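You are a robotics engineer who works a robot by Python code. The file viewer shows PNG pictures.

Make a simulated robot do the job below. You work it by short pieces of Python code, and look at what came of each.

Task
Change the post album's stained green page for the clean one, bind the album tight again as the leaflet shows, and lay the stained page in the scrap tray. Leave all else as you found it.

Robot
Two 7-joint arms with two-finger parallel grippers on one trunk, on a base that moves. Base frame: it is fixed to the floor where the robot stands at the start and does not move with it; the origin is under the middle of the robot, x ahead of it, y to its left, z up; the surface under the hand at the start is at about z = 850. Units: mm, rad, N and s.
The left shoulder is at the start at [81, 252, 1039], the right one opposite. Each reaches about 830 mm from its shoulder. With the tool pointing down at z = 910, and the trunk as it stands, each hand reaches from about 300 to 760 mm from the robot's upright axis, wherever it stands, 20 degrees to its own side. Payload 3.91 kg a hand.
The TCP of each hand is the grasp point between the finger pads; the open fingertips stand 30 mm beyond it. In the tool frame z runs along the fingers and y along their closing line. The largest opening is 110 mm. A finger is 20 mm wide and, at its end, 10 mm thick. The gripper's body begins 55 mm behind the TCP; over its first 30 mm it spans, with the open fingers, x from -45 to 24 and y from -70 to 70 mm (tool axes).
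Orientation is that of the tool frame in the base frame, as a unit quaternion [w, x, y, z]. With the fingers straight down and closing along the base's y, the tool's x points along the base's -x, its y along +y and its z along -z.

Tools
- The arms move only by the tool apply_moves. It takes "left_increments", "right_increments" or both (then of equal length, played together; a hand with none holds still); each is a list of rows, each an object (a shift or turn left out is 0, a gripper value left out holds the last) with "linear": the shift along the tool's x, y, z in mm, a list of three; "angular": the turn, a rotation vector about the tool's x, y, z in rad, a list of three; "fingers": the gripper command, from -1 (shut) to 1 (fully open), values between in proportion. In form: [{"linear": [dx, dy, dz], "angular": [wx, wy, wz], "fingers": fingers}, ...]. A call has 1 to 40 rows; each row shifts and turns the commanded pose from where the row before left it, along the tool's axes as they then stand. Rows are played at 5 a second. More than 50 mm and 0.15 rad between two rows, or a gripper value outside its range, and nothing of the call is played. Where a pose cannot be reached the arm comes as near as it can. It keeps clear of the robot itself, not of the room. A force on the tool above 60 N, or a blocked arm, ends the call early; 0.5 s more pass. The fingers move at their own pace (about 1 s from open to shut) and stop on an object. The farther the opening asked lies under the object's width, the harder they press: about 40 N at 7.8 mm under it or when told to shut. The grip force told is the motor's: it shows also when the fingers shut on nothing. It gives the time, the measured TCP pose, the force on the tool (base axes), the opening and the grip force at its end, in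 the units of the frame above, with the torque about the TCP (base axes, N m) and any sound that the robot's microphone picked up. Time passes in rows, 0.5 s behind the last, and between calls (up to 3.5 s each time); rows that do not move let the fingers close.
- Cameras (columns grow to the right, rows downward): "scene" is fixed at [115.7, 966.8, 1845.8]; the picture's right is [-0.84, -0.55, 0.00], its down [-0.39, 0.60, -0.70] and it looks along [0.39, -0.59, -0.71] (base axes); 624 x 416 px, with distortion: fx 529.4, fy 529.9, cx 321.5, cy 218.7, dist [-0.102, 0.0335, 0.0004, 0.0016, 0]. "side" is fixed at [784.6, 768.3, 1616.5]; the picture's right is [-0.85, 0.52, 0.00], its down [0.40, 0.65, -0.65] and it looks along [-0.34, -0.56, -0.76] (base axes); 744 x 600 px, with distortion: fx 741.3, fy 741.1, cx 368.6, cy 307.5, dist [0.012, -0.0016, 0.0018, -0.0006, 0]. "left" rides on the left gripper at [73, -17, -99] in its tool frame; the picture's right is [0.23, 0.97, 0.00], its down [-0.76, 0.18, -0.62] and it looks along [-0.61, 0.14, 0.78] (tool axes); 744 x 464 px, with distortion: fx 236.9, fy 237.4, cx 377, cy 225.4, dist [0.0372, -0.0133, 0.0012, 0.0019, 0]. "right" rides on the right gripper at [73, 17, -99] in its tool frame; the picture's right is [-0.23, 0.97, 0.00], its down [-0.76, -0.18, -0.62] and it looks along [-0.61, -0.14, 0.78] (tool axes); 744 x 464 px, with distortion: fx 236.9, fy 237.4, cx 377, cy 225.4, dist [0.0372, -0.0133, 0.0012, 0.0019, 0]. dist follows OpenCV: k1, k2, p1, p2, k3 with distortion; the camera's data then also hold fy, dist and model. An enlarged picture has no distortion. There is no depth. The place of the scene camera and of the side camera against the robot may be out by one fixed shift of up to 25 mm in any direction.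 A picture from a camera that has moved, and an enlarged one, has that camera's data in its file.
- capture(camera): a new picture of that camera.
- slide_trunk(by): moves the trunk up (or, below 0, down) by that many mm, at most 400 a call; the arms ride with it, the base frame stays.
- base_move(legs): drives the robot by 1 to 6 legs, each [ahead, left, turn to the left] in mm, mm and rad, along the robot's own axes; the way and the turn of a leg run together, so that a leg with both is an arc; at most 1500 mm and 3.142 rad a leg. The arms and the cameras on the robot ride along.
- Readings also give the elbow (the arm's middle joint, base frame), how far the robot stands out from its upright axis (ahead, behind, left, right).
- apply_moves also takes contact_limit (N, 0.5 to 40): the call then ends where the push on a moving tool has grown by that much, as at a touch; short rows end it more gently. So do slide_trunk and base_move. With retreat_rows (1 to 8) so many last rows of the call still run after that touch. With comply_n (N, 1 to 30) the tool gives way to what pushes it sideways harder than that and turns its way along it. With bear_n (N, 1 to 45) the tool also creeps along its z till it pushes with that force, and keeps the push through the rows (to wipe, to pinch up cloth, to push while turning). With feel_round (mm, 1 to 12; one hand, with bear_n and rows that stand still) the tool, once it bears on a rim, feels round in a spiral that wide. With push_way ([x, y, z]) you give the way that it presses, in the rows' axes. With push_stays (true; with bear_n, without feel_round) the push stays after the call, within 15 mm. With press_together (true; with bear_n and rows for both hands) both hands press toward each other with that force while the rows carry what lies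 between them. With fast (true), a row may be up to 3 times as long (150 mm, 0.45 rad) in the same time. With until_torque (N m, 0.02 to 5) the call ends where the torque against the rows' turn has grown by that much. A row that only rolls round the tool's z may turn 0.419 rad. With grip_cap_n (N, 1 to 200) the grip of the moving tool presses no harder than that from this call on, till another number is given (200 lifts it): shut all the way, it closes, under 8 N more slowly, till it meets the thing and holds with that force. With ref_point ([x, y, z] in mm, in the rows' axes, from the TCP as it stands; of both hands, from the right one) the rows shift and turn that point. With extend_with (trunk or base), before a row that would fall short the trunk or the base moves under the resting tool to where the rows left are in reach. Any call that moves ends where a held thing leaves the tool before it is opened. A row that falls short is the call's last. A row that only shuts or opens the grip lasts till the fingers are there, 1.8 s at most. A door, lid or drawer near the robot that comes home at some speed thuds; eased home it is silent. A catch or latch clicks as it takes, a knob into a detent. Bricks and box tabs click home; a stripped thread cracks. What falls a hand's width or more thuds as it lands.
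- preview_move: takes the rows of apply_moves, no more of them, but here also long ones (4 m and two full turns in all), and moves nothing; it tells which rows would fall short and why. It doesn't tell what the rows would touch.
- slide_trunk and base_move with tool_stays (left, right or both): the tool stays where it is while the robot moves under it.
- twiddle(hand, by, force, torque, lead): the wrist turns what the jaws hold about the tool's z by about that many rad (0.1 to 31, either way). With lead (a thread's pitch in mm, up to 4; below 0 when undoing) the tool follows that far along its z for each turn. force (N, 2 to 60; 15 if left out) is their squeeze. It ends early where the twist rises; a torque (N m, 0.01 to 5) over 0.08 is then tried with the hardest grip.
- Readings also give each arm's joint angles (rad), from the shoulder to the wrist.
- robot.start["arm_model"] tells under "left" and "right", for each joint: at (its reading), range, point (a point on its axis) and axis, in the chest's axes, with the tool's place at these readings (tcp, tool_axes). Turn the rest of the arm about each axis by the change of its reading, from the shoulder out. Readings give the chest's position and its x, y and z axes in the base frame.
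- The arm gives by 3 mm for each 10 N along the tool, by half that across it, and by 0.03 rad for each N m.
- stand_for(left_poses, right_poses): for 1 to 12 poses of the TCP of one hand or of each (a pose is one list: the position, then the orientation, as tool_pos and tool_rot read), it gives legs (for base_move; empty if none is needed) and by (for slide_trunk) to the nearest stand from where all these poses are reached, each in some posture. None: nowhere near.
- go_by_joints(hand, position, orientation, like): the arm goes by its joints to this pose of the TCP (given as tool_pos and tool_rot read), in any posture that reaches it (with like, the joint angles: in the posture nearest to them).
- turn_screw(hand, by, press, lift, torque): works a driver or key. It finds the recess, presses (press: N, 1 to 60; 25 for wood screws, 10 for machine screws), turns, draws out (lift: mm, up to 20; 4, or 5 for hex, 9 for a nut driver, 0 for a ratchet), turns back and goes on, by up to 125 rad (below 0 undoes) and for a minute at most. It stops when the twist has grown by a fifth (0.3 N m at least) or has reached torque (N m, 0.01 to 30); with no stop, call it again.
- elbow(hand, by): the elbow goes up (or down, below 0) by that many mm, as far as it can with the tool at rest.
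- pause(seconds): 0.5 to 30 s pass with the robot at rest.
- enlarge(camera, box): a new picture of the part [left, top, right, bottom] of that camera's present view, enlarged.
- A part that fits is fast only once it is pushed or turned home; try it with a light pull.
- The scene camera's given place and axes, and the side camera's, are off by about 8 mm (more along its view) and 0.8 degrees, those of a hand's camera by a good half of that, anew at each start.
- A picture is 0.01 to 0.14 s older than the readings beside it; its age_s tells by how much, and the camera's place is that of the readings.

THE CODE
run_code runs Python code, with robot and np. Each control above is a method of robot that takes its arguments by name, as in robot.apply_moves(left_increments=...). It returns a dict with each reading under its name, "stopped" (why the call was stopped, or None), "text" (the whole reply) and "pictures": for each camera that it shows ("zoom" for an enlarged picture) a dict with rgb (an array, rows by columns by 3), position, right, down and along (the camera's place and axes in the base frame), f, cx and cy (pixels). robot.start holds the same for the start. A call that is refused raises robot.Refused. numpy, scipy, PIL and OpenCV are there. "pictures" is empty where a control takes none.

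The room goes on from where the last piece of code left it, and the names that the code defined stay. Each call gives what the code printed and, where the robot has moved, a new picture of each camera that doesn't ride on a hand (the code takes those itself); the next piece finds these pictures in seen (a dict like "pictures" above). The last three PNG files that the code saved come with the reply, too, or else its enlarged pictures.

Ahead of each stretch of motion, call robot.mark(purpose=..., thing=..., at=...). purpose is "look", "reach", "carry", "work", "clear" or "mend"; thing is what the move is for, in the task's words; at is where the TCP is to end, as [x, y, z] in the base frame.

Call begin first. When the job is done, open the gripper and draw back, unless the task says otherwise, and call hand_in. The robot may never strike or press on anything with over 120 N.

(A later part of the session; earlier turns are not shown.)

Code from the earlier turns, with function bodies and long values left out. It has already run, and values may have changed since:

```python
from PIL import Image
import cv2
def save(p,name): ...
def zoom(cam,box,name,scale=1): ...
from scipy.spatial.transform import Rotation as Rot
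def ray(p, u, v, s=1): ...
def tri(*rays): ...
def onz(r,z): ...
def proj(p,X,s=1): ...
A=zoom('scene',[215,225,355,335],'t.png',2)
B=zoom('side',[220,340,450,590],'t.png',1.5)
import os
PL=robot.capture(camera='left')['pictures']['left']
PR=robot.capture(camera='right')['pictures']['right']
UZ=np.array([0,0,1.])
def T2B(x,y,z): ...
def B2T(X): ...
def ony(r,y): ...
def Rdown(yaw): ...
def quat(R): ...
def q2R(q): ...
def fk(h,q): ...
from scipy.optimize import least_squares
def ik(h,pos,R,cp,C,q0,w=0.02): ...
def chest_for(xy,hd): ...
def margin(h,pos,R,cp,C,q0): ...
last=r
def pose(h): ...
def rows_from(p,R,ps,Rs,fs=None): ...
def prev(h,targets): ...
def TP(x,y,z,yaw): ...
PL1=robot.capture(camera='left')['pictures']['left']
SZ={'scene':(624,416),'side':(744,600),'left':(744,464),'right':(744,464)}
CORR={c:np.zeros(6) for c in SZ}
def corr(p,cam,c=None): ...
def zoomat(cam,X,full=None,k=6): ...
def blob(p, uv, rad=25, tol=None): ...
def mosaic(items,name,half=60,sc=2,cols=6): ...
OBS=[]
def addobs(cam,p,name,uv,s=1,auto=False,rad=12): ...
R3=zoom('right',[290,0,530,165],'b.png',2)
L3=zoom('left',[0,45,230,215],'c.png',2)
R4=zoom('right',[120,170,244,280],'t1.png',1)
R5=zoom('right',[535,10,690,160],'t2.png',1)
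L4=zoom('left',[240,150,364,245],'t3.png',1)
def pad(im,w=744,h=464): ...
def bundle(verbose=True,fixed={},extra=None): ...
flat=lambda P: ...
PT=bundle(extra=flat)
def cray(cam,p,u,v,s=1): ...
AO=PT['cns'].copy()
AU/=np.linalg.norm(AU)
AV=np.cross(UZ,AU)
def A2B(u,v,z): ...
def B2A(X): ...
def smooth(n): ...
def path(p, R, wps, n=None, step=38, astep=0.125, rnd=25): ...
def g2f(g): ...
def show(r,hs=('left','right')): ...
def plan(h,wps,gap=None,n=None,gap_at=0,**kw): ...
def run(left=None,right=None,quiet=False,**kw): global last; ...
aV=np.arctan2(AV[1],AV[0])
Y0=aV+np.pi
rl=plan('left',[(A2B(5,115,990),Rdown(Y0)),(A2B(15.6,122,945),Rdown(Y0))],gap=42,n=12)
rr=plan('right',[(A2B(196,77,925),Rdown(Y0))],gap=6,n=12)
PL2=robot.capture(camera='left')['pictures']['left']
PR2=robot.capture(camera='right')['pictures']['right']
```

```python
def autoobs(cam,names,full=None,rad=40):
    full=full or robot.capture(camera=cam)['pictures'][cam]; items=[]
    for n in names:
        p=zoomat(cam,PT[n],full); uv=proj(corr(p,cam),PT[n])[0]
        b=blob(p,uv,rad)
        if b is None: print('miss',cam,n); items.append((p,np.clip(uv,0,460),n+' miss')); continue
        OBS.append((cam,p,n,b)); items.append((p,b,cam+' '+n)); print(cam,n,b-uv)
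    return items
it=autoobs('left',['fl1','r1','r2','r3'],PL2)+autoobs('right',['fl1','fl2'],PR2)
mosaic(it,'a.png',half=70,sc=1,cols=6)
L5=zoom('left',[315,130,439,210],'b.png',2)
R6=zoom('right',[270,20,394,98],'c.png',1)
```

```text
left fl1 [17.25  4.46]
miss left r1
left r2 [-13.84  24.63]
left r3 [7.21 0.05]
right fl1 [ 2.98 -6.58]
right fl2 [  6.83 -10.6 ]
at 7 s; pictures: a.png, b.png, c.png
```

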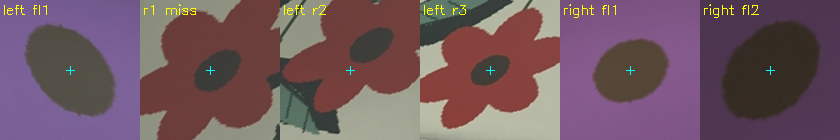

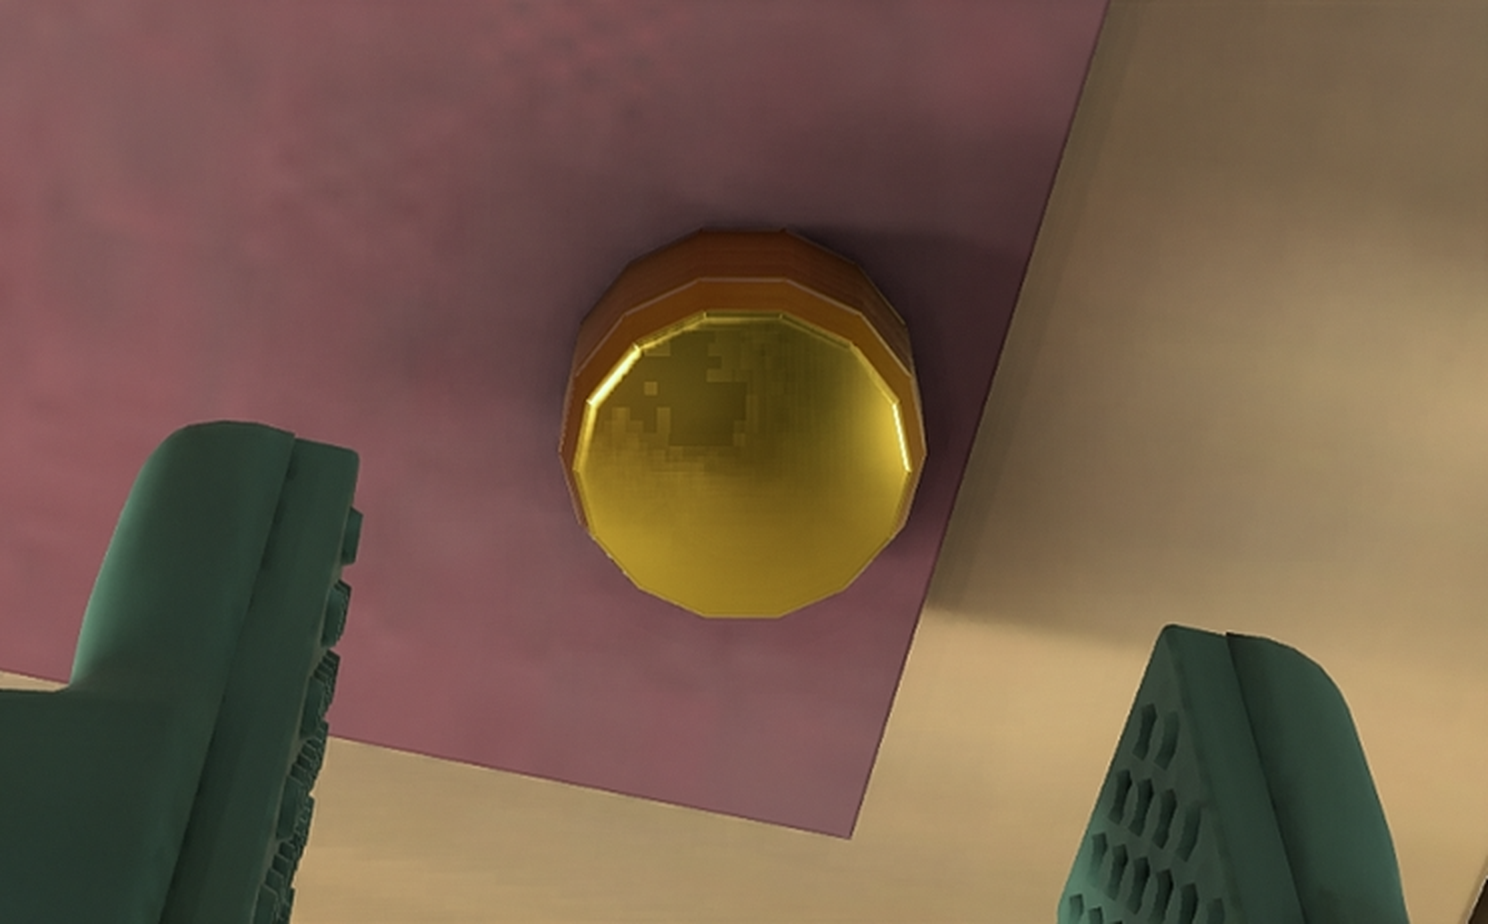

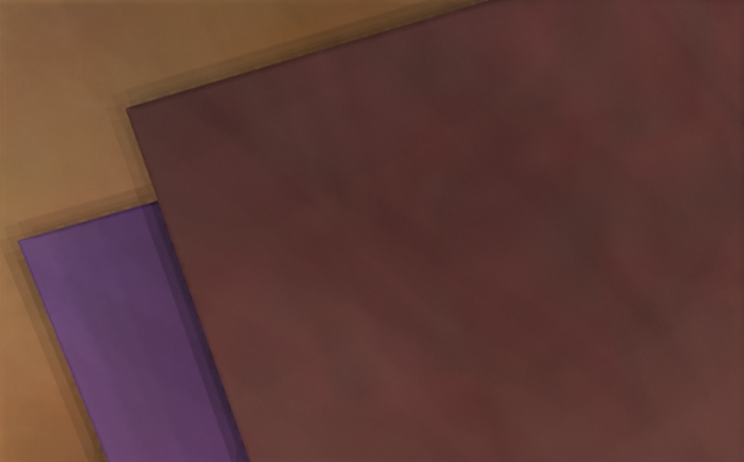

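```python
c,p,n,uv=OBS[-4]; assert n=='r2'; OBS[-4]=(c,p,n,uv+np.array([20.5,-25.5]))
addobs('left',L5,'cfs',(851,838),2); addobs('right',R6,'cnt',(127,108))
PT=bundle(extra=flat)
for k in('cfs','cns','cnt','cft','fl1','h1','h2'): print(k,PT[k],B2A(PT[k]))
def intool(h,r,zt,st=None):
    p,R=pose(h) if st is None else st
    o=R.T@(r[0]-p); d=R.T@r[1]; return o+d*(zt-o[2])/d[2]
print(intool('left',cray('left',L5,358,452,2),30),intool('left',cray('left',L5,1165,627,2),30))
top=[(706,316),(781,316),(849,346),(895,402),(907,471),(590,404),(578,470),(639,349),(707,616),(777,617),(641,588),(843,590)]
zc=PT['cfs'][2]
def circ(P):
    P=np.array(P)[:,:2]; Aa=np.c_[2*P,np.ones(len(P))]; s=np.linalg.lstsq(Aa,(P**2).sum(1),rcond=None)[0]; return s[:2],np.sqrt(s[2]+s[:2]@s[:2])
for h in (11,12,13): print(h,circ([B2A(onz(cray('left',L5,*uv,2),zc+h)) for uv in top]))
print('far',B2A(tri(cray('scene',A,267,447,2),cray('side',B,464,705,1.5),cray('right',R3,1156,715,2),cray('left',L3,1181,813,2),cray('left',L5,742.5,471,2))[0]))
print([B2A(onz(cray('left',L5,*uv,2),zc)) for uv in [(702,230),(785,230),(630,262),(857,262)]])
```

```text
scene [ 3.85  1.73 17.07] [-0.35 -0.26 -0.07]
side [-3.21  6.29 22.22] [-0.27  0.26 -0.1 ]
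left [-1.73  0.57 -2.97] [-0.47  0.22  0.01]
right [4.36 1.1  3.11] [ 0.1   0.   -0.42]
rms 0.21667468260797765 [('side', 'pc1', np.float64(0.6)), ('scene', 'pc1', np.float64(0.56)), ('scene', 'cfs', np.float64(0.46)), ('scene', 'cnt', np.float64(0.45)), ('left', 'cnt', np.float64(0.41))]
views [[-0.06  0.04 -0.03 -0.04  0.55  0.63]
 [ 0.15  0.03  0.27 -0.46 -0.95  1.17]
 [-0.32 -0.02 -0.14  0.39  1.33 -0.79]
 [ 0.14  0.12  0.02  0.38 -0.96 -0.  ]
 [-0.12 -0.17  0.04 -0.24  0.24 -0.56]
 [ 0.2   0.   -0.14 -0.02 -0.33 -0.23]]
cfs [704.09 476.06 879.54] [ -0.98 154.54 879.54]
cns [554.09 510.   879.56] [ -0.83   0.75 879.56]
cnt [506.51 299.55 879.42] [214.92   1.   879.42]
cft [656.43 265.53 879.57] [214.87 154.73 879.57]
fl1 [619.21 353.71 873.06] [137.14  98.89 873.06]
h1 [645.4   16.77 865.27] [459.89 199.11 865.27]
h2 [629.57 -71.85 865.18] [549.82 203.32 865.18]
[  8.84 -22.95  30.  ] [ 8.76 21.15 30.  ]
11 (array([ 14.23, 123.25]), np.float64(10.296842374363584))
12 (array([ 14.35, 122.77]), np.float64(10.231191851271676))
13 (array([ 14.46, 122.29]), np.float64(10.165541328181783))
far [ 14.63 122.54 890.71]
[array([ 19.29, 113.13, 879.54]), array([ 14.25, 111.93, 879.54]), array([ 23.24, 116.19, 879.54]), array([  9.34, 112.88, 879.54])]
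at 7 s; pictures: none, as the robot has not moved
```

```python
AO=PT['cns'].copy(); AO[2]=0
AU=(PT['cnt']-PT['cns']+PT['cft']-PT['cfs']); AU[2]=0; AU/=np.linalg.norm(AU); AV=np.cross(UZ,AU)
aV=np.arctan2(AV[1],AV[0]); Y0=aV+np.pi; YA=aV+np.pi/2; print(np.degrees(aV))
robot.mark(purpose='work',thing='post album (hold it down)',at=list(A2B(196,77,908)))
Z=lambda d,f=None: dict({'linear':[0,0,float(d)]},**({} if f is None else {'fingers':f}))
run(right=[Z(5),Z(4),Z(2)]+[Z(0)]*6,bear_n=14,push_stays=True)
```

```text
-12.747552185156415
t 8.7 stopped: None
  right [586.2 302.  908.4] A [195.79  77.22 908.4 ] yawA -89.65 tilt [-0.13  0.1 ] F [-1.4, -0.4, 15.1] T [0.01, 0.06, -0.01] gap 5.6 grip 0.1 q [ 2.35  0.33 -1.59  1.94  1.76 -1.54  1.75]
  >> right joints allow a turn about the tool's z of: [1.222, -4.712]
at 9 s; pictures: scene, side
```

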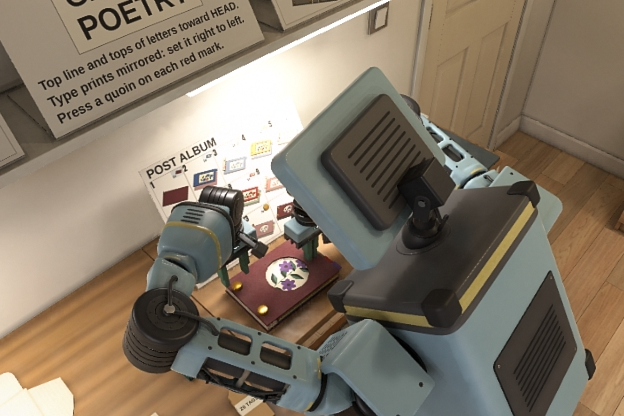

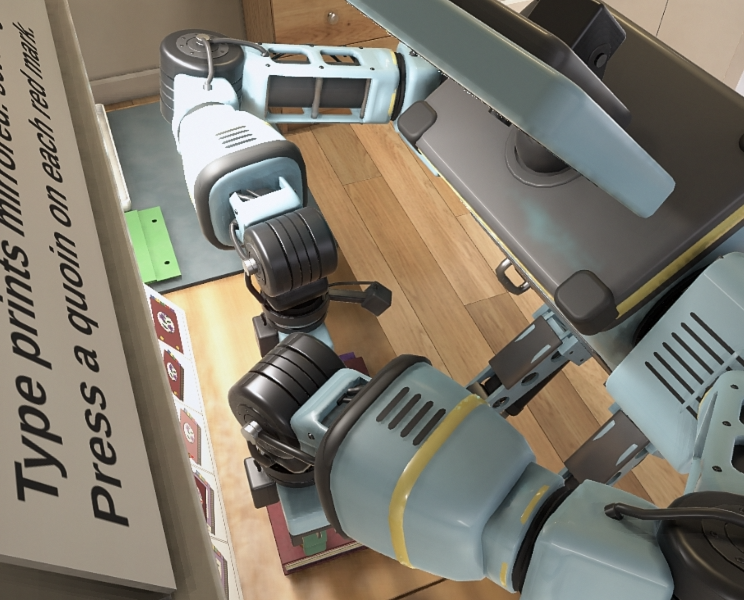

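```python
robot.mark(purpose='reach',thing='far knob of the album',at=list(A2B(15,122,911)))
run(left=plan('left',[(A2B(15,122,911),Rdown(Y0))],gap=32,n=4)); show(last,['right'])
L6=zoom('left',[315,140,439,220],'a.png',2)
```

```text
t 9.8 stopped: None
  left [666.9 468.6 912. ] A [ 15.49 119.16 912.  ] yawA -90.11 tilt [-0.22 -0.14] F [-0.1, -0.7, -0.5] T [-0.03, -0.04, 0.01] gap 31.7 grip 0.0 q [-0.49  2.55  1.14  1.89  1.92 -1.33  1.02]
  >> left joints allow a turn about the tool's z of: [4.014, -1.92]
t 9.8 stopped: None
  right [586.2 302.2 908.4] A [195.59  77.17 908.4 ] yawA -89.65 tilt [-0.13  0.1 ] F [0.0, -0.9, 14.1] T [-0.01, 0.04, 0.02] gap 5.6 grip 0.0 q [ 2.35  0.33 -1.59  1.94  1.76 -1.54  1.75]
  >> left joints allow a turn about the tool's z of: [4.014, -1.92]
at 10 s; pictures: scene, side, a.png
```

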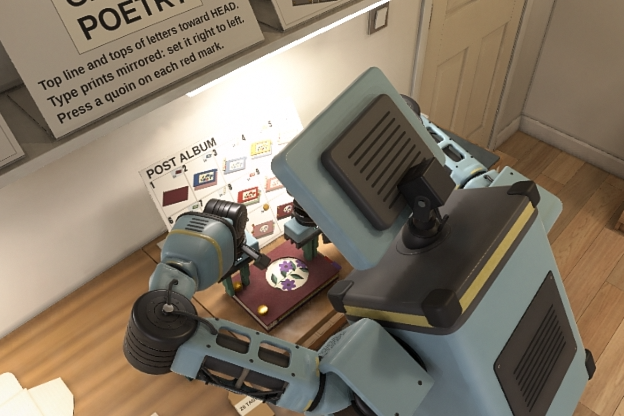

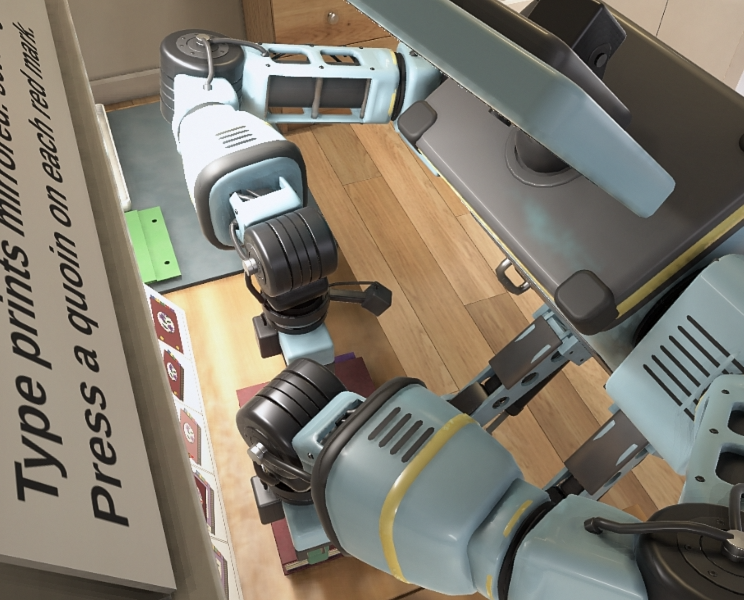

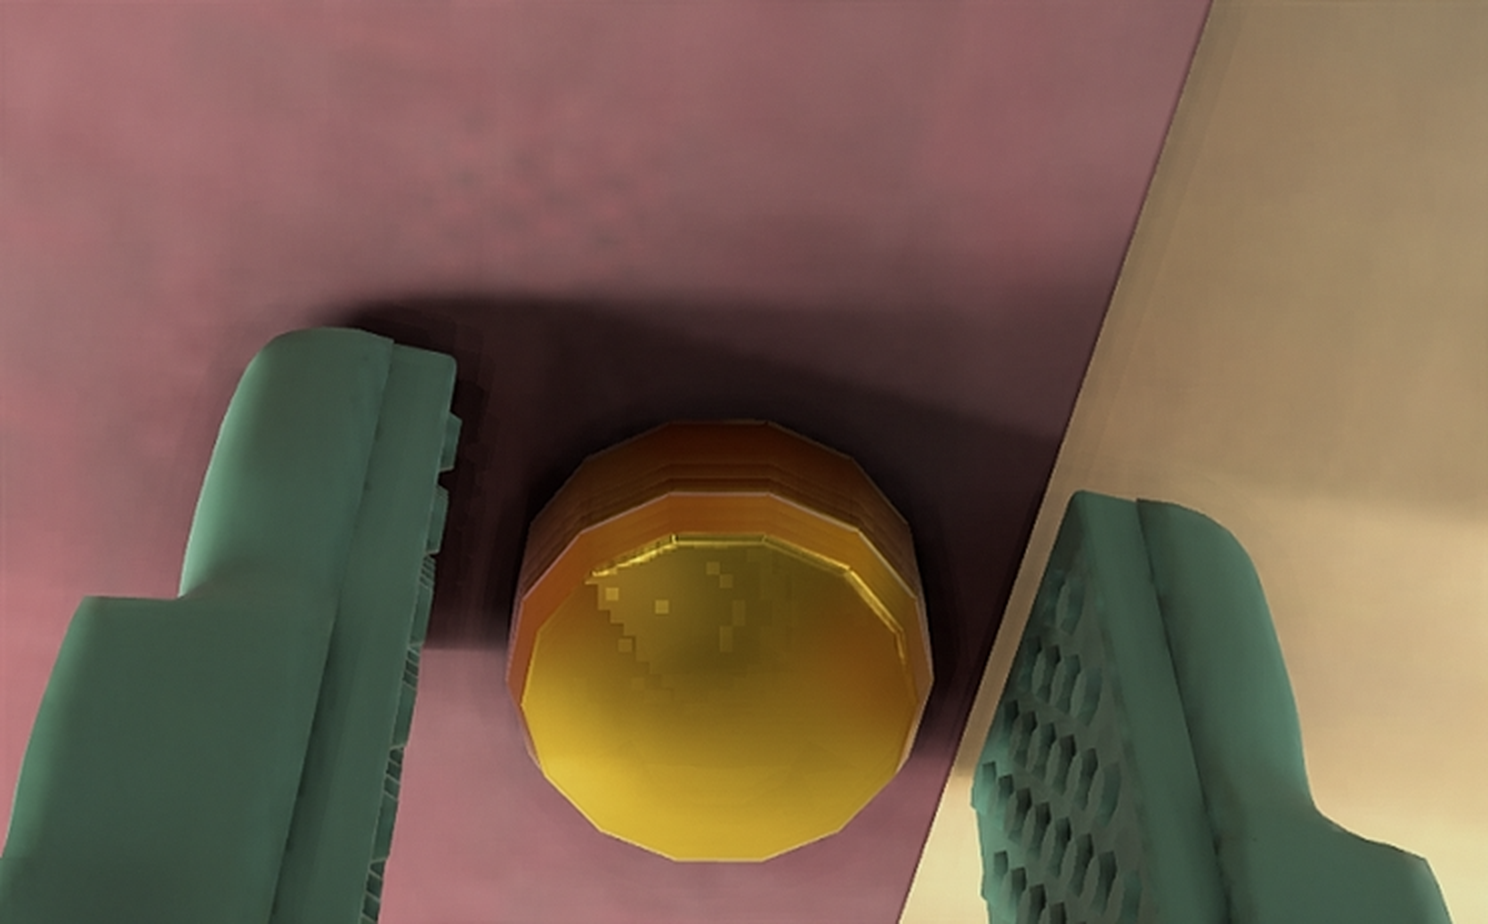

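```python
top6=[(676,539),(765,539),(849,572),(903,635),(916,707),(898,773),(838,832),(763,860),(677,860),(602,830),(543,769),(524,703),(538,635),(595,575)]
for h in (11.5,12,12.5): 
    print(h,circ([B2A(onz(cray('left',L6,*uv,2),zc+h)) for uv in top6]),circ([B2A(onz(cray('left',L5,*uv,2),zc+h)) for uv in top]), circ([intool('left',cray('left',L6,*uv,2),912-zc-h) for uv in top6]))
print(intool('left',cray('left',L6,456,358,2),30),intool('left',cray('left',L6,1076,492,2),30))
p,R=pose('left'); print(R.T@(L6['position']-p), L6['age_s'])
print(last['text'])
```

```text
11.5 (array([ 16.5 , 121.01]), np.float64(10.248751696734576)) (array([ 15.25, 122.24]), np.float64(10.264017112818522)) (array([-1.91, -1.09]), np.float64(10.254518203207533))
12 (array([ 16.57, 120.69]), np.float64(10.206378640562848)) (array([ 15.3, 122. ]), np.float64(10.231191851272921)) (array([-1.59, -1.16]), np.float64(10.21208163887566))
12.5 (array([ 16.64, 120.38]), np.float64(10.164005584391235)) (array([ 15.36, 121.76]), np.float64(10.198366589726598)) (array([-1.27, -1.23]), np.float64(10.169645074543785))
[  9.95 -17.81  30.  ] [ 9.81 15.52 30.  ]
[ 74.26 -16.43 -97.18] 0.121
time: 9.8
left_tool_pos: [666.9, 468.6, 912.0]
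left_tool_rot: [-0.001, 0.112, 0.994, 0.002]
left_contact_force: [-0.1, -0.7, -0.5]
left_ft_torque: [-0.03, -0.04, 0.01]
left_finger_gap: 31.7
left_grip_force: 0.0
left_joint angles: [-0.49, 2.552, 1.141, 1.892, 1.922, -1.328, 1.023]
left_elbow: [543.6, 740.2, 1164.9]
right_tool_pos: [586.2, 302.2, 908.4]
right_tool_rot: [0.001, 0.108, 0.994, 0.001]
right_contact_force: [0.0, -0.9, 14.1]
right_still pressing with: 14
right_ft_torque: [-0.01, 0.04, 0.02]
right_finger_gap: 5.6
right_grip_force: 0.0
right_joint angles: [2.353, 0.328, -1.588, 1.939, 1.758, -1.545, 1.749]
right_elbow: [544.5, -3.8, 1099.2]
left joints allow a turn about the tool's z of: [4.014, -1.92]
trunk travel left (down, up): [-300.0, 214.0]
robot x, y, heading: [171.0, 355.4, -0.076]
stands out: [535.0, 316.0, 487.0, 385.0]
chest position: [234.1, 352.6, 1050.0]
chest axes: [[0.8307, -0.0635, -0.553], [0.0762, 0.9971, 0.0], [0.5514, -0.0422, 0.8332]]
at 10 s; pictures: none, as the robot has not moved
```

```python
r=robot.capture(camera='left'); print(r.keys()); print(r['text'][:600])
pc=r['pictures']['left']; print(pc['position'],L6['position'],PL2['position'],L5['position'])
for h in('left','right'):
    pp,RR,_=fk(h,last[h+'_joint angles']); Cc=np.array(last['chest axes']).T; print(h,Cc@pp+np.array(last['chest position']),last[h+'_tool_pos'])
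s=robot.start
for h,P_ in(('left',PL),('right',PR)):
    R=q2R(s[h+'_tool_rot']); print(h,R.T@(P_['position']-np.array(s[h+'_tool_pos'])),(R.T@np.column_stack([P_['right'],P_['down'],P_['along']])).round(4).tolist())
```

```text
dict_keys(['stopped', 'text', 'taken', 'pictures'])
taken
[ 591.   468.7 1009.3] [ 591.   468.7 1009.3] [ 594.5  469.1 1044.7] [ 594.5  469.1 1044.7]
left [666.79 469.66 911.31] [666.9, 468.6, 912.0]
right [585.43 303.39 910.23] [586.2, 302.2, 908.4]
left [ 74.87 -16.15 -98.2 ] [[0.2291, -0.7608, -0.6072], [0.9734, 0.1788, 0.1431], [-0.0003, -0.6239, 0.7815]]
right [ 73.4   15.6  -99.45] [[-0.2286, -0.7618, -0.606], [0.9735, -0.1798, -0.1411], [-0.0013, -0.6223, 0.7828]]
at 10 s; pictures: none, as the robot has not moved
```

```python
def nomcam(h):
    sg=1 if h=='left' else -1; a=np.radians(13.2); b=np.radians(38.55)
    rt=np.array([sg*np.sin(a),np.cos(a),0]); hz=np.array([np.cos(a),-sg*np.sin(a),0])
    al=-np.sin(b)*hz+np.cos(b)*UZ; dn=np.cross(al,rt)
    return np.array([73.0,-sg*17.1,-99.0]),np.column_stack([rt,dn,al])
print(nomcam('left')[1].round(4),nomcam('right')[1].round(4))
def toolcam(h,p,c=None):
    q=dict(p); o,M=nomcam(h); q['position']=o; q['right'],q['down'],q['along']=M.T
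    return corr(q,h,c)
def tray(h,p,u,v,s=1): return ray(toolcam(h,p),u,v,s)
print('L5',onz(tray('left',L5,358,452,2),30),onz(tray('left',L5,1165,627,2),30))
print('L6',onz(tray('left',L6,456,358,2),30),onz(tray('left',L6,1076,492,2),30))
for zt in (19,20,21): print(zt,circ([onz(tray('left',L6,*uv,2),zt) for uv in top6]))
for zt in (53,54,55): print(zt,circ([onz(tray('left',L5,*uv,2),zt) for uv in top]))
print(np.abs(np.array(L6['right'])-pc['right']).max(),np.abs(np.array(L6['along'])-pc['along']).max(),L6['f'],L6['cx'],L6['cy'])
L7=zoom('left',[320,165,460,280],'a.png',2)
```

```text
[[ 0.23 -0.76 -0.61]
 [ 0.97  0.18  0.14]
 [ 0.   -0.62  0.78]] [[-0.23 -0.76 -0.61]
 [ 0.97 -0.18 -0.14]
 [ 0.   -0.62  0.78]]
L5 [  7.72 -23.54  30.  ] [ 7.56 20.35 30.  ]
L6 [  7.73 -18.46  30.  ] [ 7.63 15.34 30.  ]
19 (array([-3.11, -1.75]), np.float64(10.244870816933515))
20 (array([-3.74, -1.61]), np.float64(10.329760877004077))
21 (array([-4.38, -1.46]), np.float64(10.414650937074649))
53 (array([ 0.22, -1.26]), np.float64(10.149025328952318))
54 (array([-0.26, -1.14]), np.float64(10.214636680163352))
55 (array([-0.74, -1.03]), np.float64(10.280248031374393))
0.0 0.0 1373.5 372.5 492.7
at 10 s; pictures: a.png
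```

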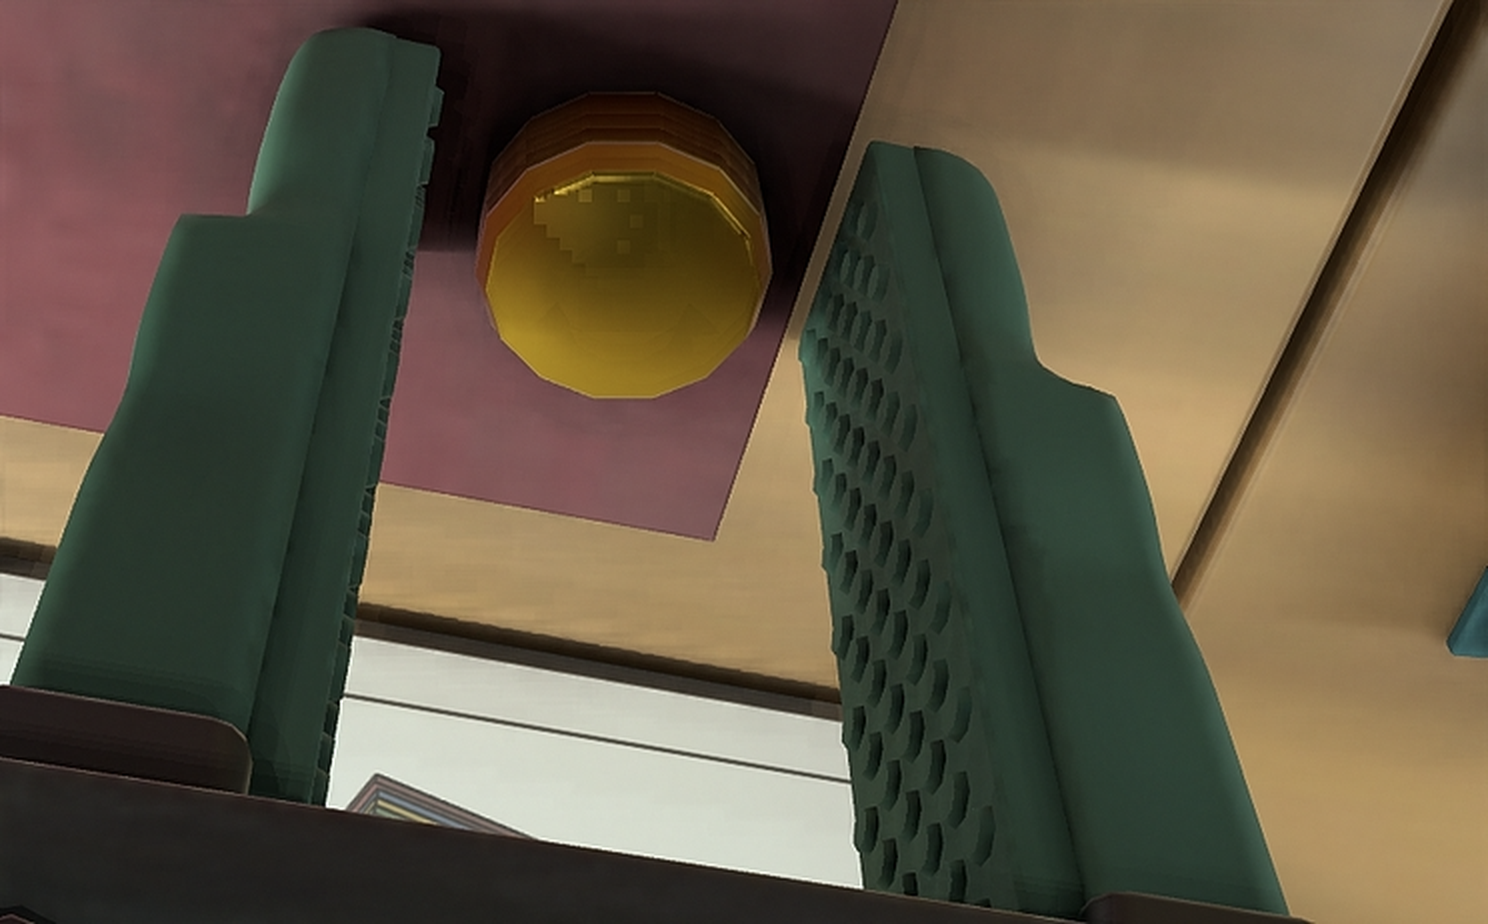

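```python
L8=zoom('left',[380,175,440,245],'a.png',2)
for uv in [(872,143),(803,335),(800,350),(862,887),(975,800),(1020,900),(905,360)]: print(uv,ony(tray('left',L7,*uv,2),15.33),onz(tray('left',L7,*uv,2),30))
```

```text
(872, 143) [ 7.78 15.33 29.59] [ 7.57 15.44 30.  ]
(803, 335) [-10.97  15.33  30.05] [-10.94  15.32  30.  ]
(800, 350) [-12.03  15.33  29.34] [-12.46  15.5   30.  ]
(862, 887) [-12.24  15.33 -27.03] [-78.09  41.63  30.  ]
(975, 800) [  4.83  15.33 -34.85] [-62.25  48.74  30.  ]
(1020, 900) [  7.6   15.33 -43.53] [-76.31  58.86  30.  ]
(905, 360) [ 6.39 15.33  2.54] [-11.42  24.4   30.  ]
at 10 s; pictures: a.png
```

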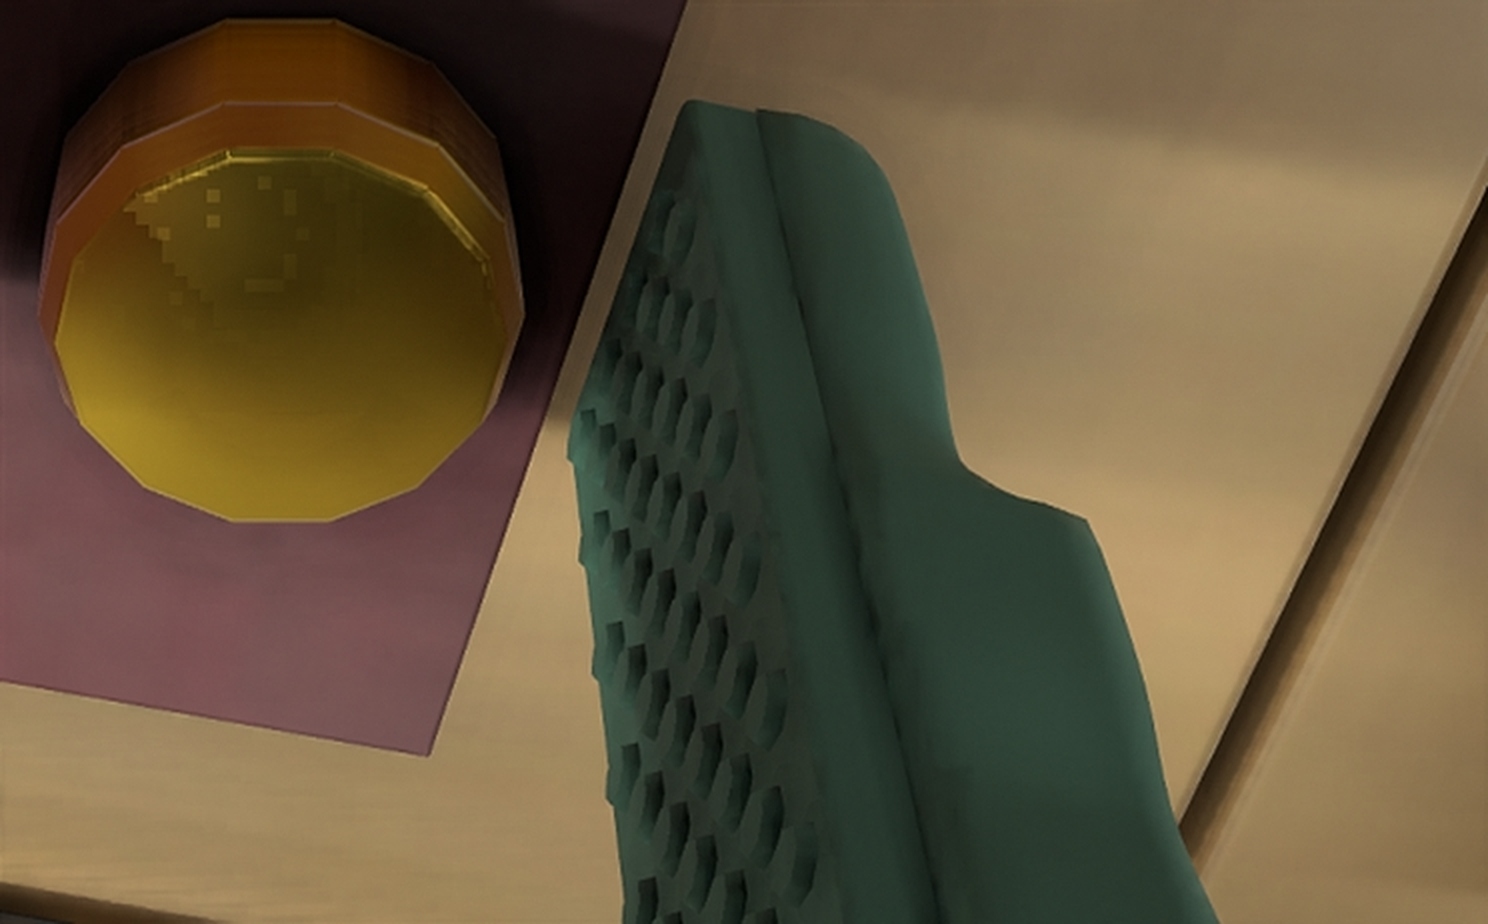

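```python
TOFF={'left':np.array([1.9,1.57,0]),'right':np.zeros(3)}
def tray(h,p,u,v,s=1):
    o,d=ray(toolcam(h,p),u,v,s); return o+TOFF[h],d
def tproj(h,p,X,s=1): return proj(toolcam(h,p),np.atleast_2d(X)-TOFF[h],s)
run(left=[{'linear':[-1.6,0,0.3],'fingers':g2f(27)}],quiet=True)
robot.mark(purpose='work',thing='far knob of the album (unscrew)',at=list(A2B(15.5,122,913)))
last=robot.twiddle(hand='left',by=-6.3,force=25,torque=0.8,lead=-1.0); show(last)
L9=zoom('left',[315,140,439,220],'a.png',1); R9=zoom('right',[610,140,734,230],'b.png',1)
```

```text
t 59.7 stopped: None
  left [669.9 468.8 913.1] A [ 14.63 122.05 913.1 ] yawA -31.10 tilt [-0.16  0.03] F [0.6, -0.6, 0.1] T [-0.01, -0.04, 0.01] gap 34.9 grip 0.1 q [-0.47  2.56  1.11  1.88  1.94 -1.31  2.03]
  right [586.2 302.5 908.5] A [195.3  77.1 908.5] yawA -89.65 tilt [-0.13  0.1 ] F [0.3, 0.4, 13.5] T [0.02, 0.07, 0.0] gap 5.5 grip 0.1 q [ 2.35  0.33 -1.59  1.94  1.76 -1.55  1.75]
  >> fingers rolled: -6.301
  >> strokes: 7
at 60 s; pictures: scene, side, a.png, b.png
```

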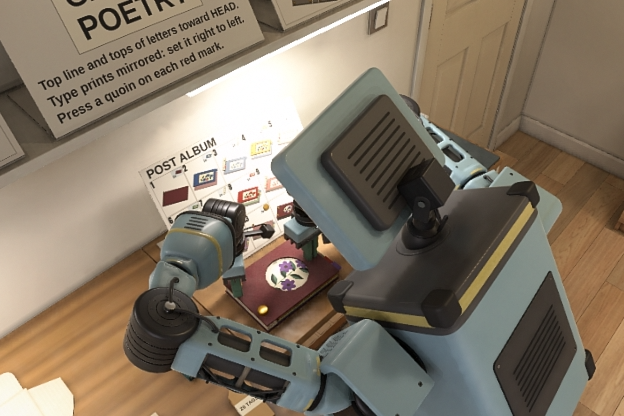

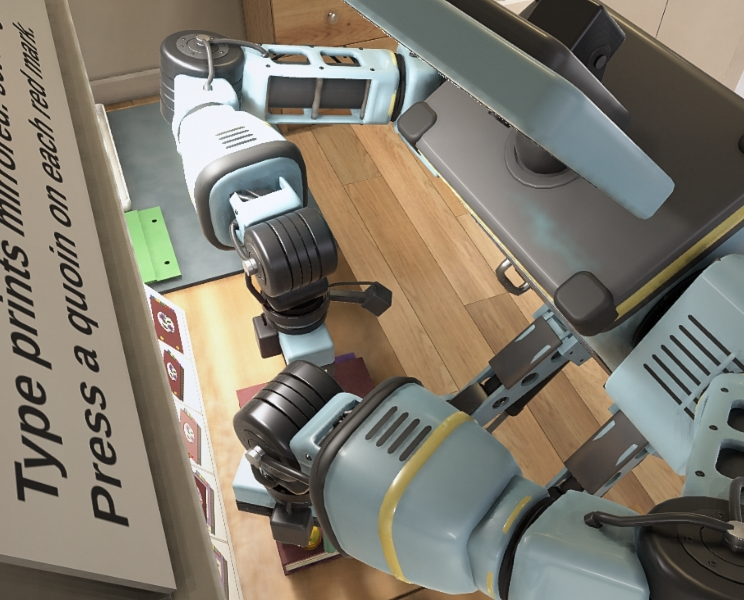

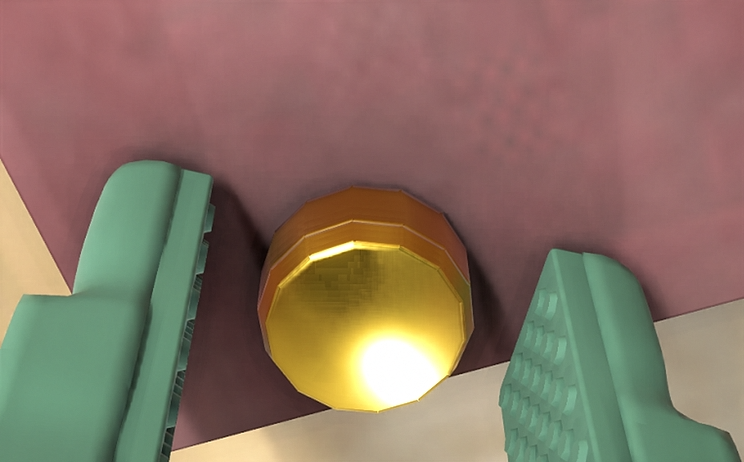

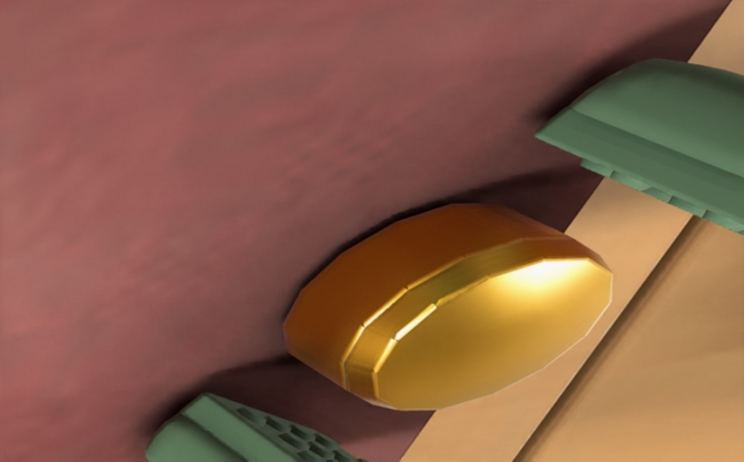

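```python
PR3=robot.capture(camera='right')['pictures']['right']
Image.fromarray(PR3['rgb']).resize((1488,928),Image.LANCZOS).save('a.png')
topR=[(396,339),(437,305),(492,276),(545,260),(588,260),(611,275),(610,303),(378,373),(381,398),(399,409)]
def blobat(cam,X,full,rad=60):
    p=zoomat(cam,X,full); uv=proj(corr(p,cam),X)[0]; return p,blob(p,uv,rad)
d=[]
for n in('fl1','fl2'):
    p,b=blobat('right',PT[n],PR3); e=B2A(onz(cray('right',p,*b),PT[n][2]))-B2A(PT[n]); d.append(e); print(n,e)
for h in (11.5,12.5,13.5,14.5): print(h,circ([B2A(onz(cray('right',R9,*uv),zc+h))-np.mean(d,0) for uv in topR]))
top9=[(355,244),(398,248),(437,270),(461,302),(465,342),(449,378),(417,402),(377,411),(334,407),(297,387),(272,356),(266,320),(280,286),(312,259)]
for zt in (18,19,20,21): print(zt,circ([onz(tray('left',L9,*uv),zt) for uv in top9]))
print(last['text'][-400:])
```

```text
fl1 [ 0.62 -1.98  0.  ]
fl2 [ 0.71 -1.46  0.  ]
11.5 (array([ 15.98, 122.7 ]), np.float64(10.301766421319247))
12.5 (array([ 17.36, 121.7 ]), np.float64(10.212670176259534))
13.5 (array([ 18.75, 120.71]), np.float64(10.123573931199049))
14.5 (array([ 20.13, 119.72]), np.float64(10.034477686139583))
18 (array([ 2.08, -0.27]), np.float64(10.161463939689297))
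19 (array([ 1.46, -0.12]), np.float64(10.24636639225176))
20 (array([0.85, 0.02]), np.float64(10.331268844814224))
21 (array([0.23, 0.17]), np.float64(10.41617129737669))
ight_joint angles: [2.354, 0.328, -1.587, 1.939, 1.759, -1.546, 1.749]
right_elbow: [544.5, -3.8, 1099.2]
trunk travel left (down, up): [-299.0, 215.0]
robot x, y, heading: [171.0, 355.4, -0.076]
stands out: [547.0, 316.0, 486.0, 384.0]
chest position: [235.1, 351.1, 1048.4]
chest axes: [[0.8301, -0.0635, -0.5541], [0.0762, 0.9971, 0.0], [0.5524, -0.0422, 0.8325]]
fingers rolled: -6.301
strokes: 7
at 60 s; pictures: a.png
```

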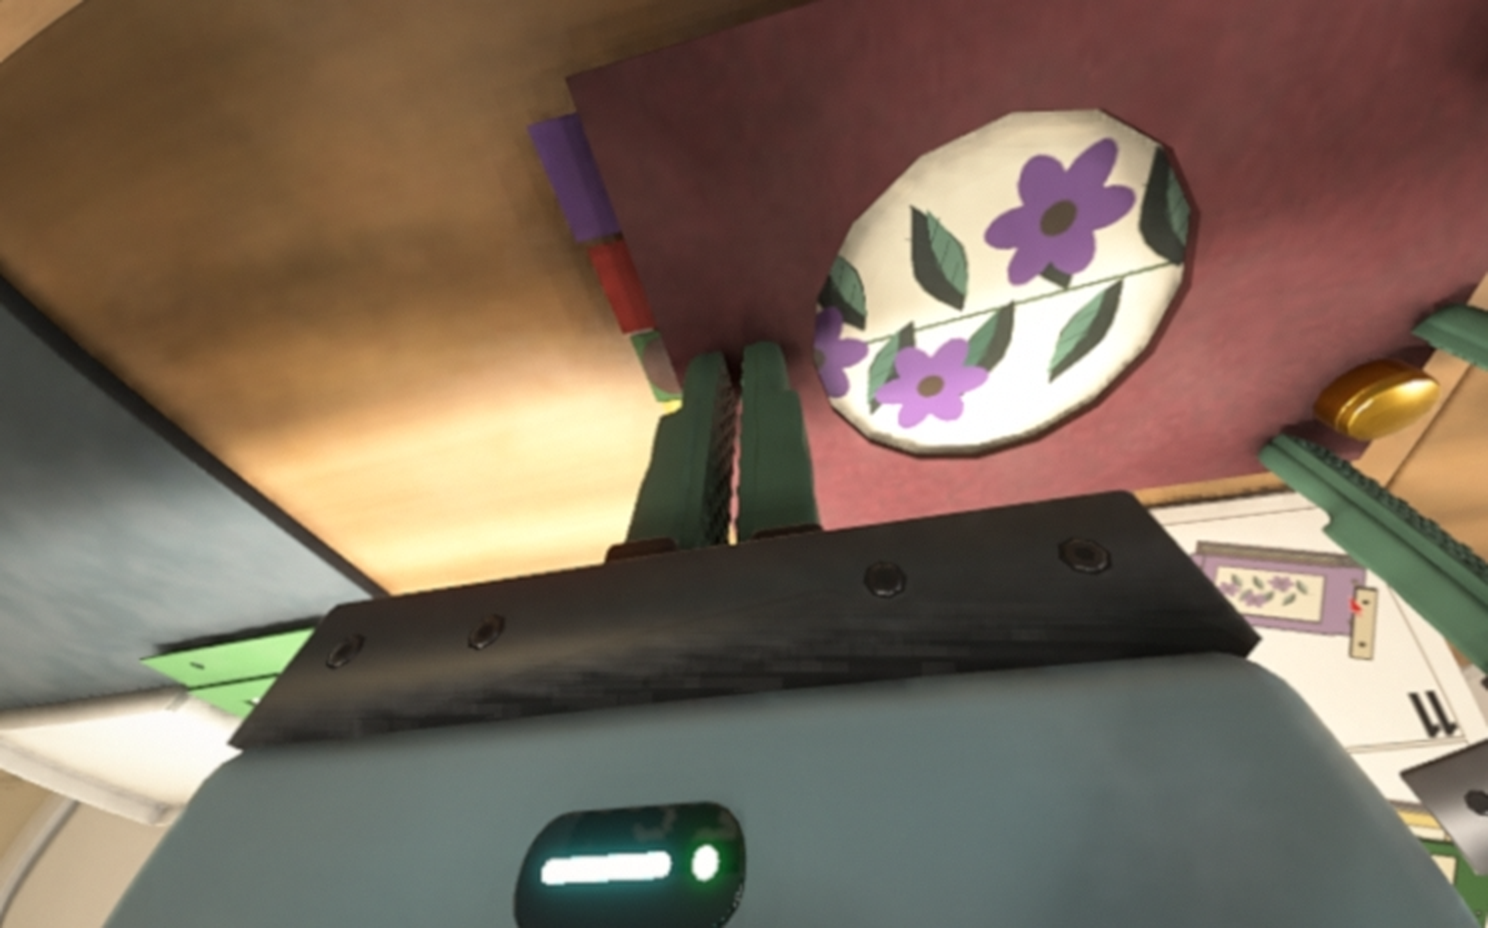

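```python
An=zoom('scene',[215,225,355,335],'t.png',1); Bn=zoom('side',[220,340,450,590],'t.png',1); os.remove('t.png')
def crop(p,u,v,h=40,sc=6): return cv2.resize(p['rgb'][v-h:v+h,u-h:u+h],None,fx=sc,fy=sc,interpolation=cv2.INTER_CUBIC)
Image.fromarray(np.vstack([np.hstack([crop(A,133,226),crop(An,133,226)]),np.hstack([crop(B,309,475),crop(Bn,309,475)])])).save('a.png')
```

```text
at 60 s; pictures: a.png
```

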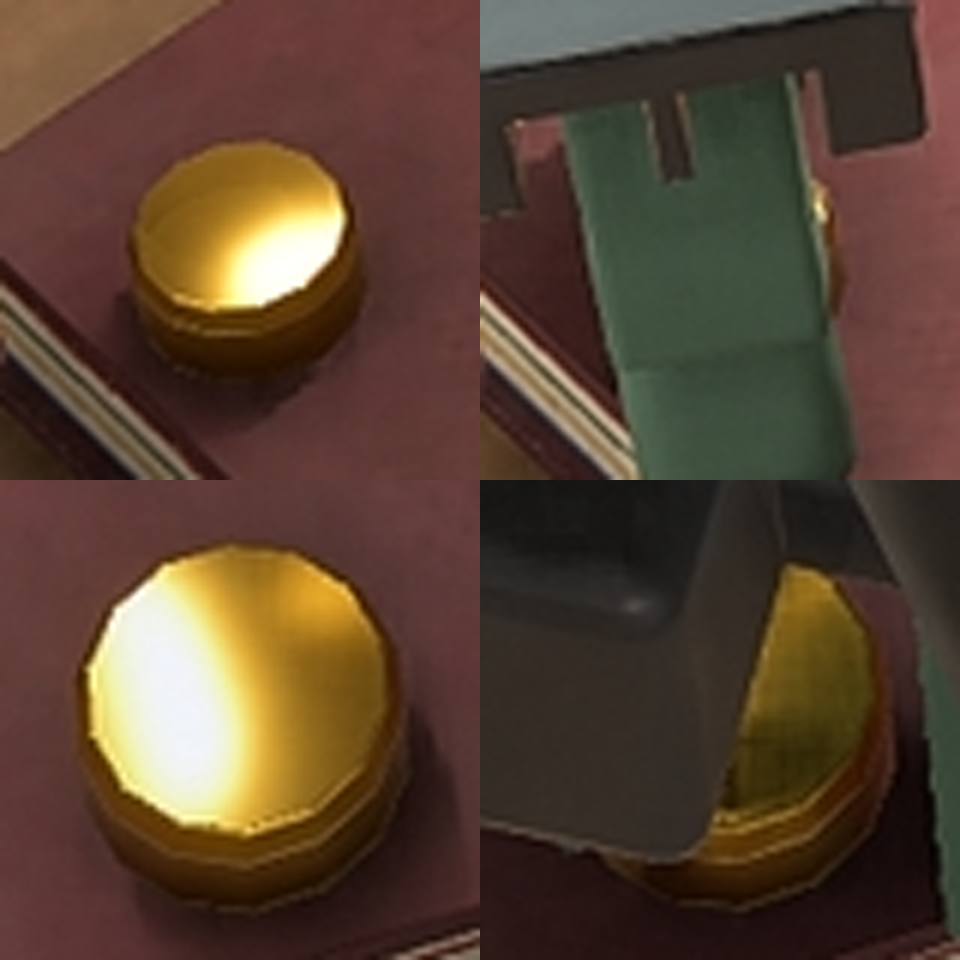

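```python
import time
t0=time.time()
last=robot.twiddle(hand='left',by=-19,force=20,torque=0.8,lead=-1.0); show(last)
print(time.time()-t0)
L9=zoom('left',[315,140,439,220],'a.png',1); R9=zoom('right',[610,140,734,230],'b.png',1)
```

```text
t 126.3 stopped: None
  left [669.2 469.8 915.3] A [ 13.81 121.14 915.3 ] yawA 18.66 tilt [ 0.71 -0.14] F [-0.7, 0.4, 0.0] T [0.03, 0.0, 0.02] gap 35.1 grip 0.2 q [-0.43  2.56  1.09  1.89  1.97 -1.28  2.89]
  right [586.2 302.5 908.5] A [195.3  77.1 908.5] yawA -89.65 tilt [-0.13  0.1 ] F [0.0, 1.0, 14.6] T [0.01, 0.07, 0.03] gap 5.5 grip 0.1 q [ 2.35  0.33 -1.59  1.94  1.76 -1.55  1.75]
  >> fingers rolled: -9.25
  >> strokes: 8
373.7042760848999
at 126 s; pictures: scene, side, a.png, b.png
```

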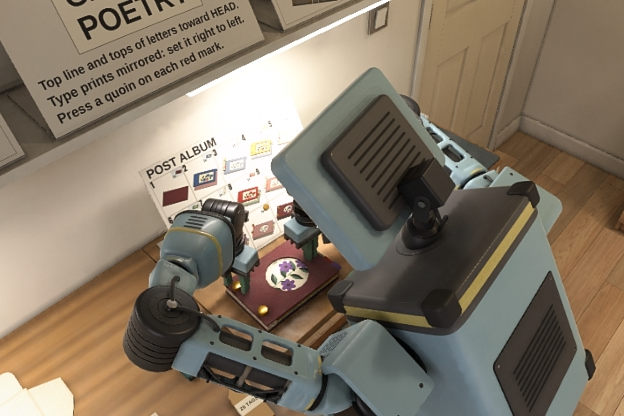

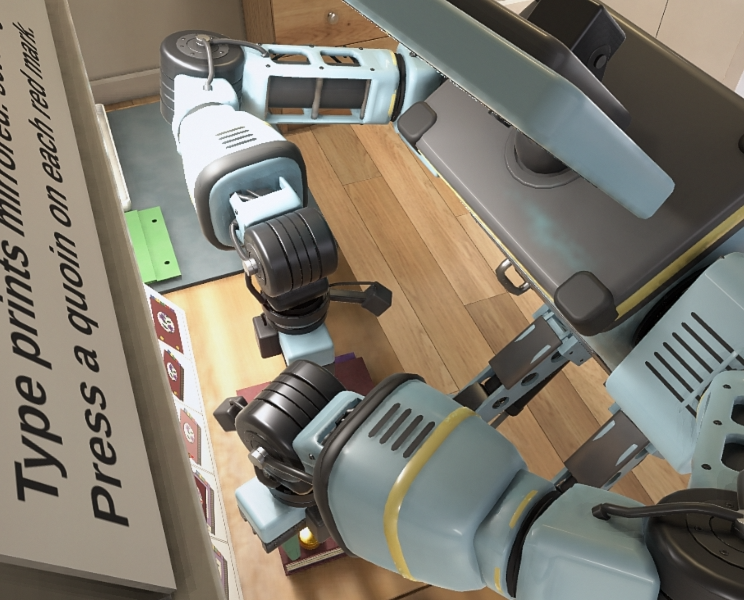

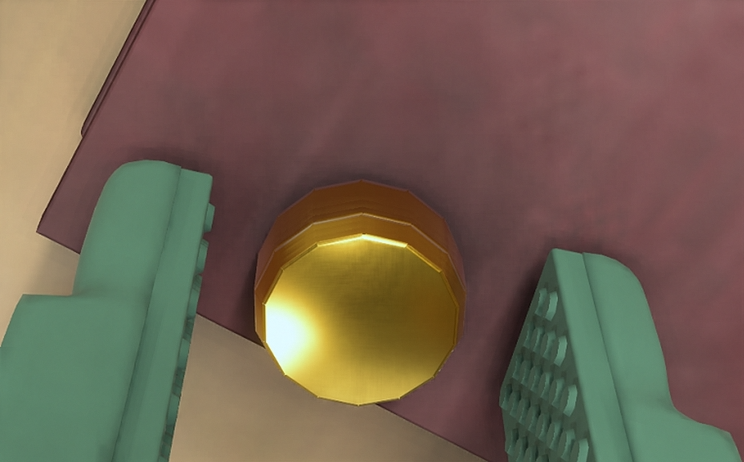

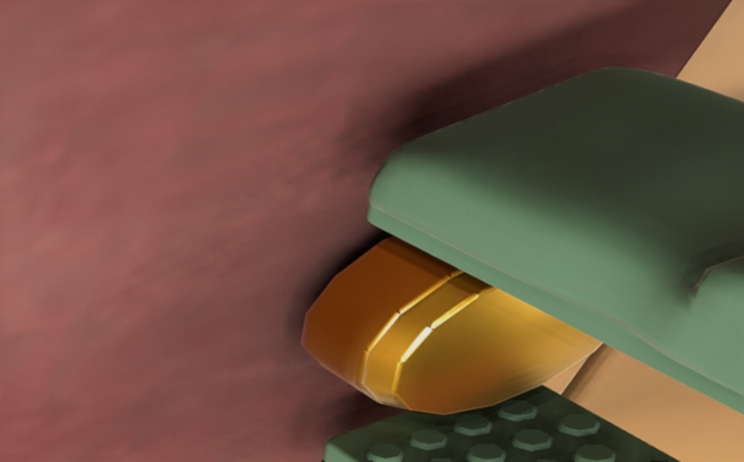

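```python
topR2=[(401,363),(431,329),(483,291),(397,395),(412,410),(443,414)]
def fith(cam,p,uvs,c,off,r=10.25):
    def f(h): return [np.linalg.norm((B2A(onz(cray(cam,p,*uv),zc+h[0]))-off)[:2]-c)-r for uv in uvs]
    s=least_squares(f,[12.]); return s.x,s.fun
off=np.mean(d,0)
print(fith('right',R9,topR,np.array([15.5,122.5]),off),fith('right',R9,topR2,np.array([15.5,122.5]),off))
top9=[(362,237),(405,245),(440,271),(458,307),(455,345),(434,379),(400,399),(359,405),(318,398),(286,376),(266,342),(265,304),(283,268),(319,245)]
for zt in (18,19,20,21): print(zt,circ([onz(tray('left',L9,*uv),zt) for uv in top9]))
print(onz(tray('left',L9,37,232),34),onz(tray('left',L9,37,232),35))
An=zoom('scene',[215,225,355,335],'t.png',1); Bn=zoom('side',[220,340,450,590],'t.png',1); os.remove('t.png')
Image.fromarray(np.vstack([np.hstack([crop(A,133,226),crop(An,133,226)]),np.hstack([crop(B,309,475),crop(Bn,309,475)])])).save('a.png')
```

```text
(array([11.22]), array([ 0.34,  0.01, -0.31, -0.42, -0.47, -0.33, -0.09,  0.23,  0.45,  0.56])) (array([12.71]), array([-0.11, -0.17,  0.24, -0.28, -0.18, -0.15]))
18 (array([ 2.76, -1.02]), np.float64(10.065511937872177))
19 (array([ 2.15, -0.89]), np.float64(10.149612679152598))
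20 (array([ 1.54, -0.75]), np.float64(10.233713420433018))
21 (array([ 0.93, -0.61]), np.float64(10.317814161713436))
[ -3.49 -36.25  34.  ] [ -4.07 -36.39  35.  ]
at 126 s; pictures: a.png
```

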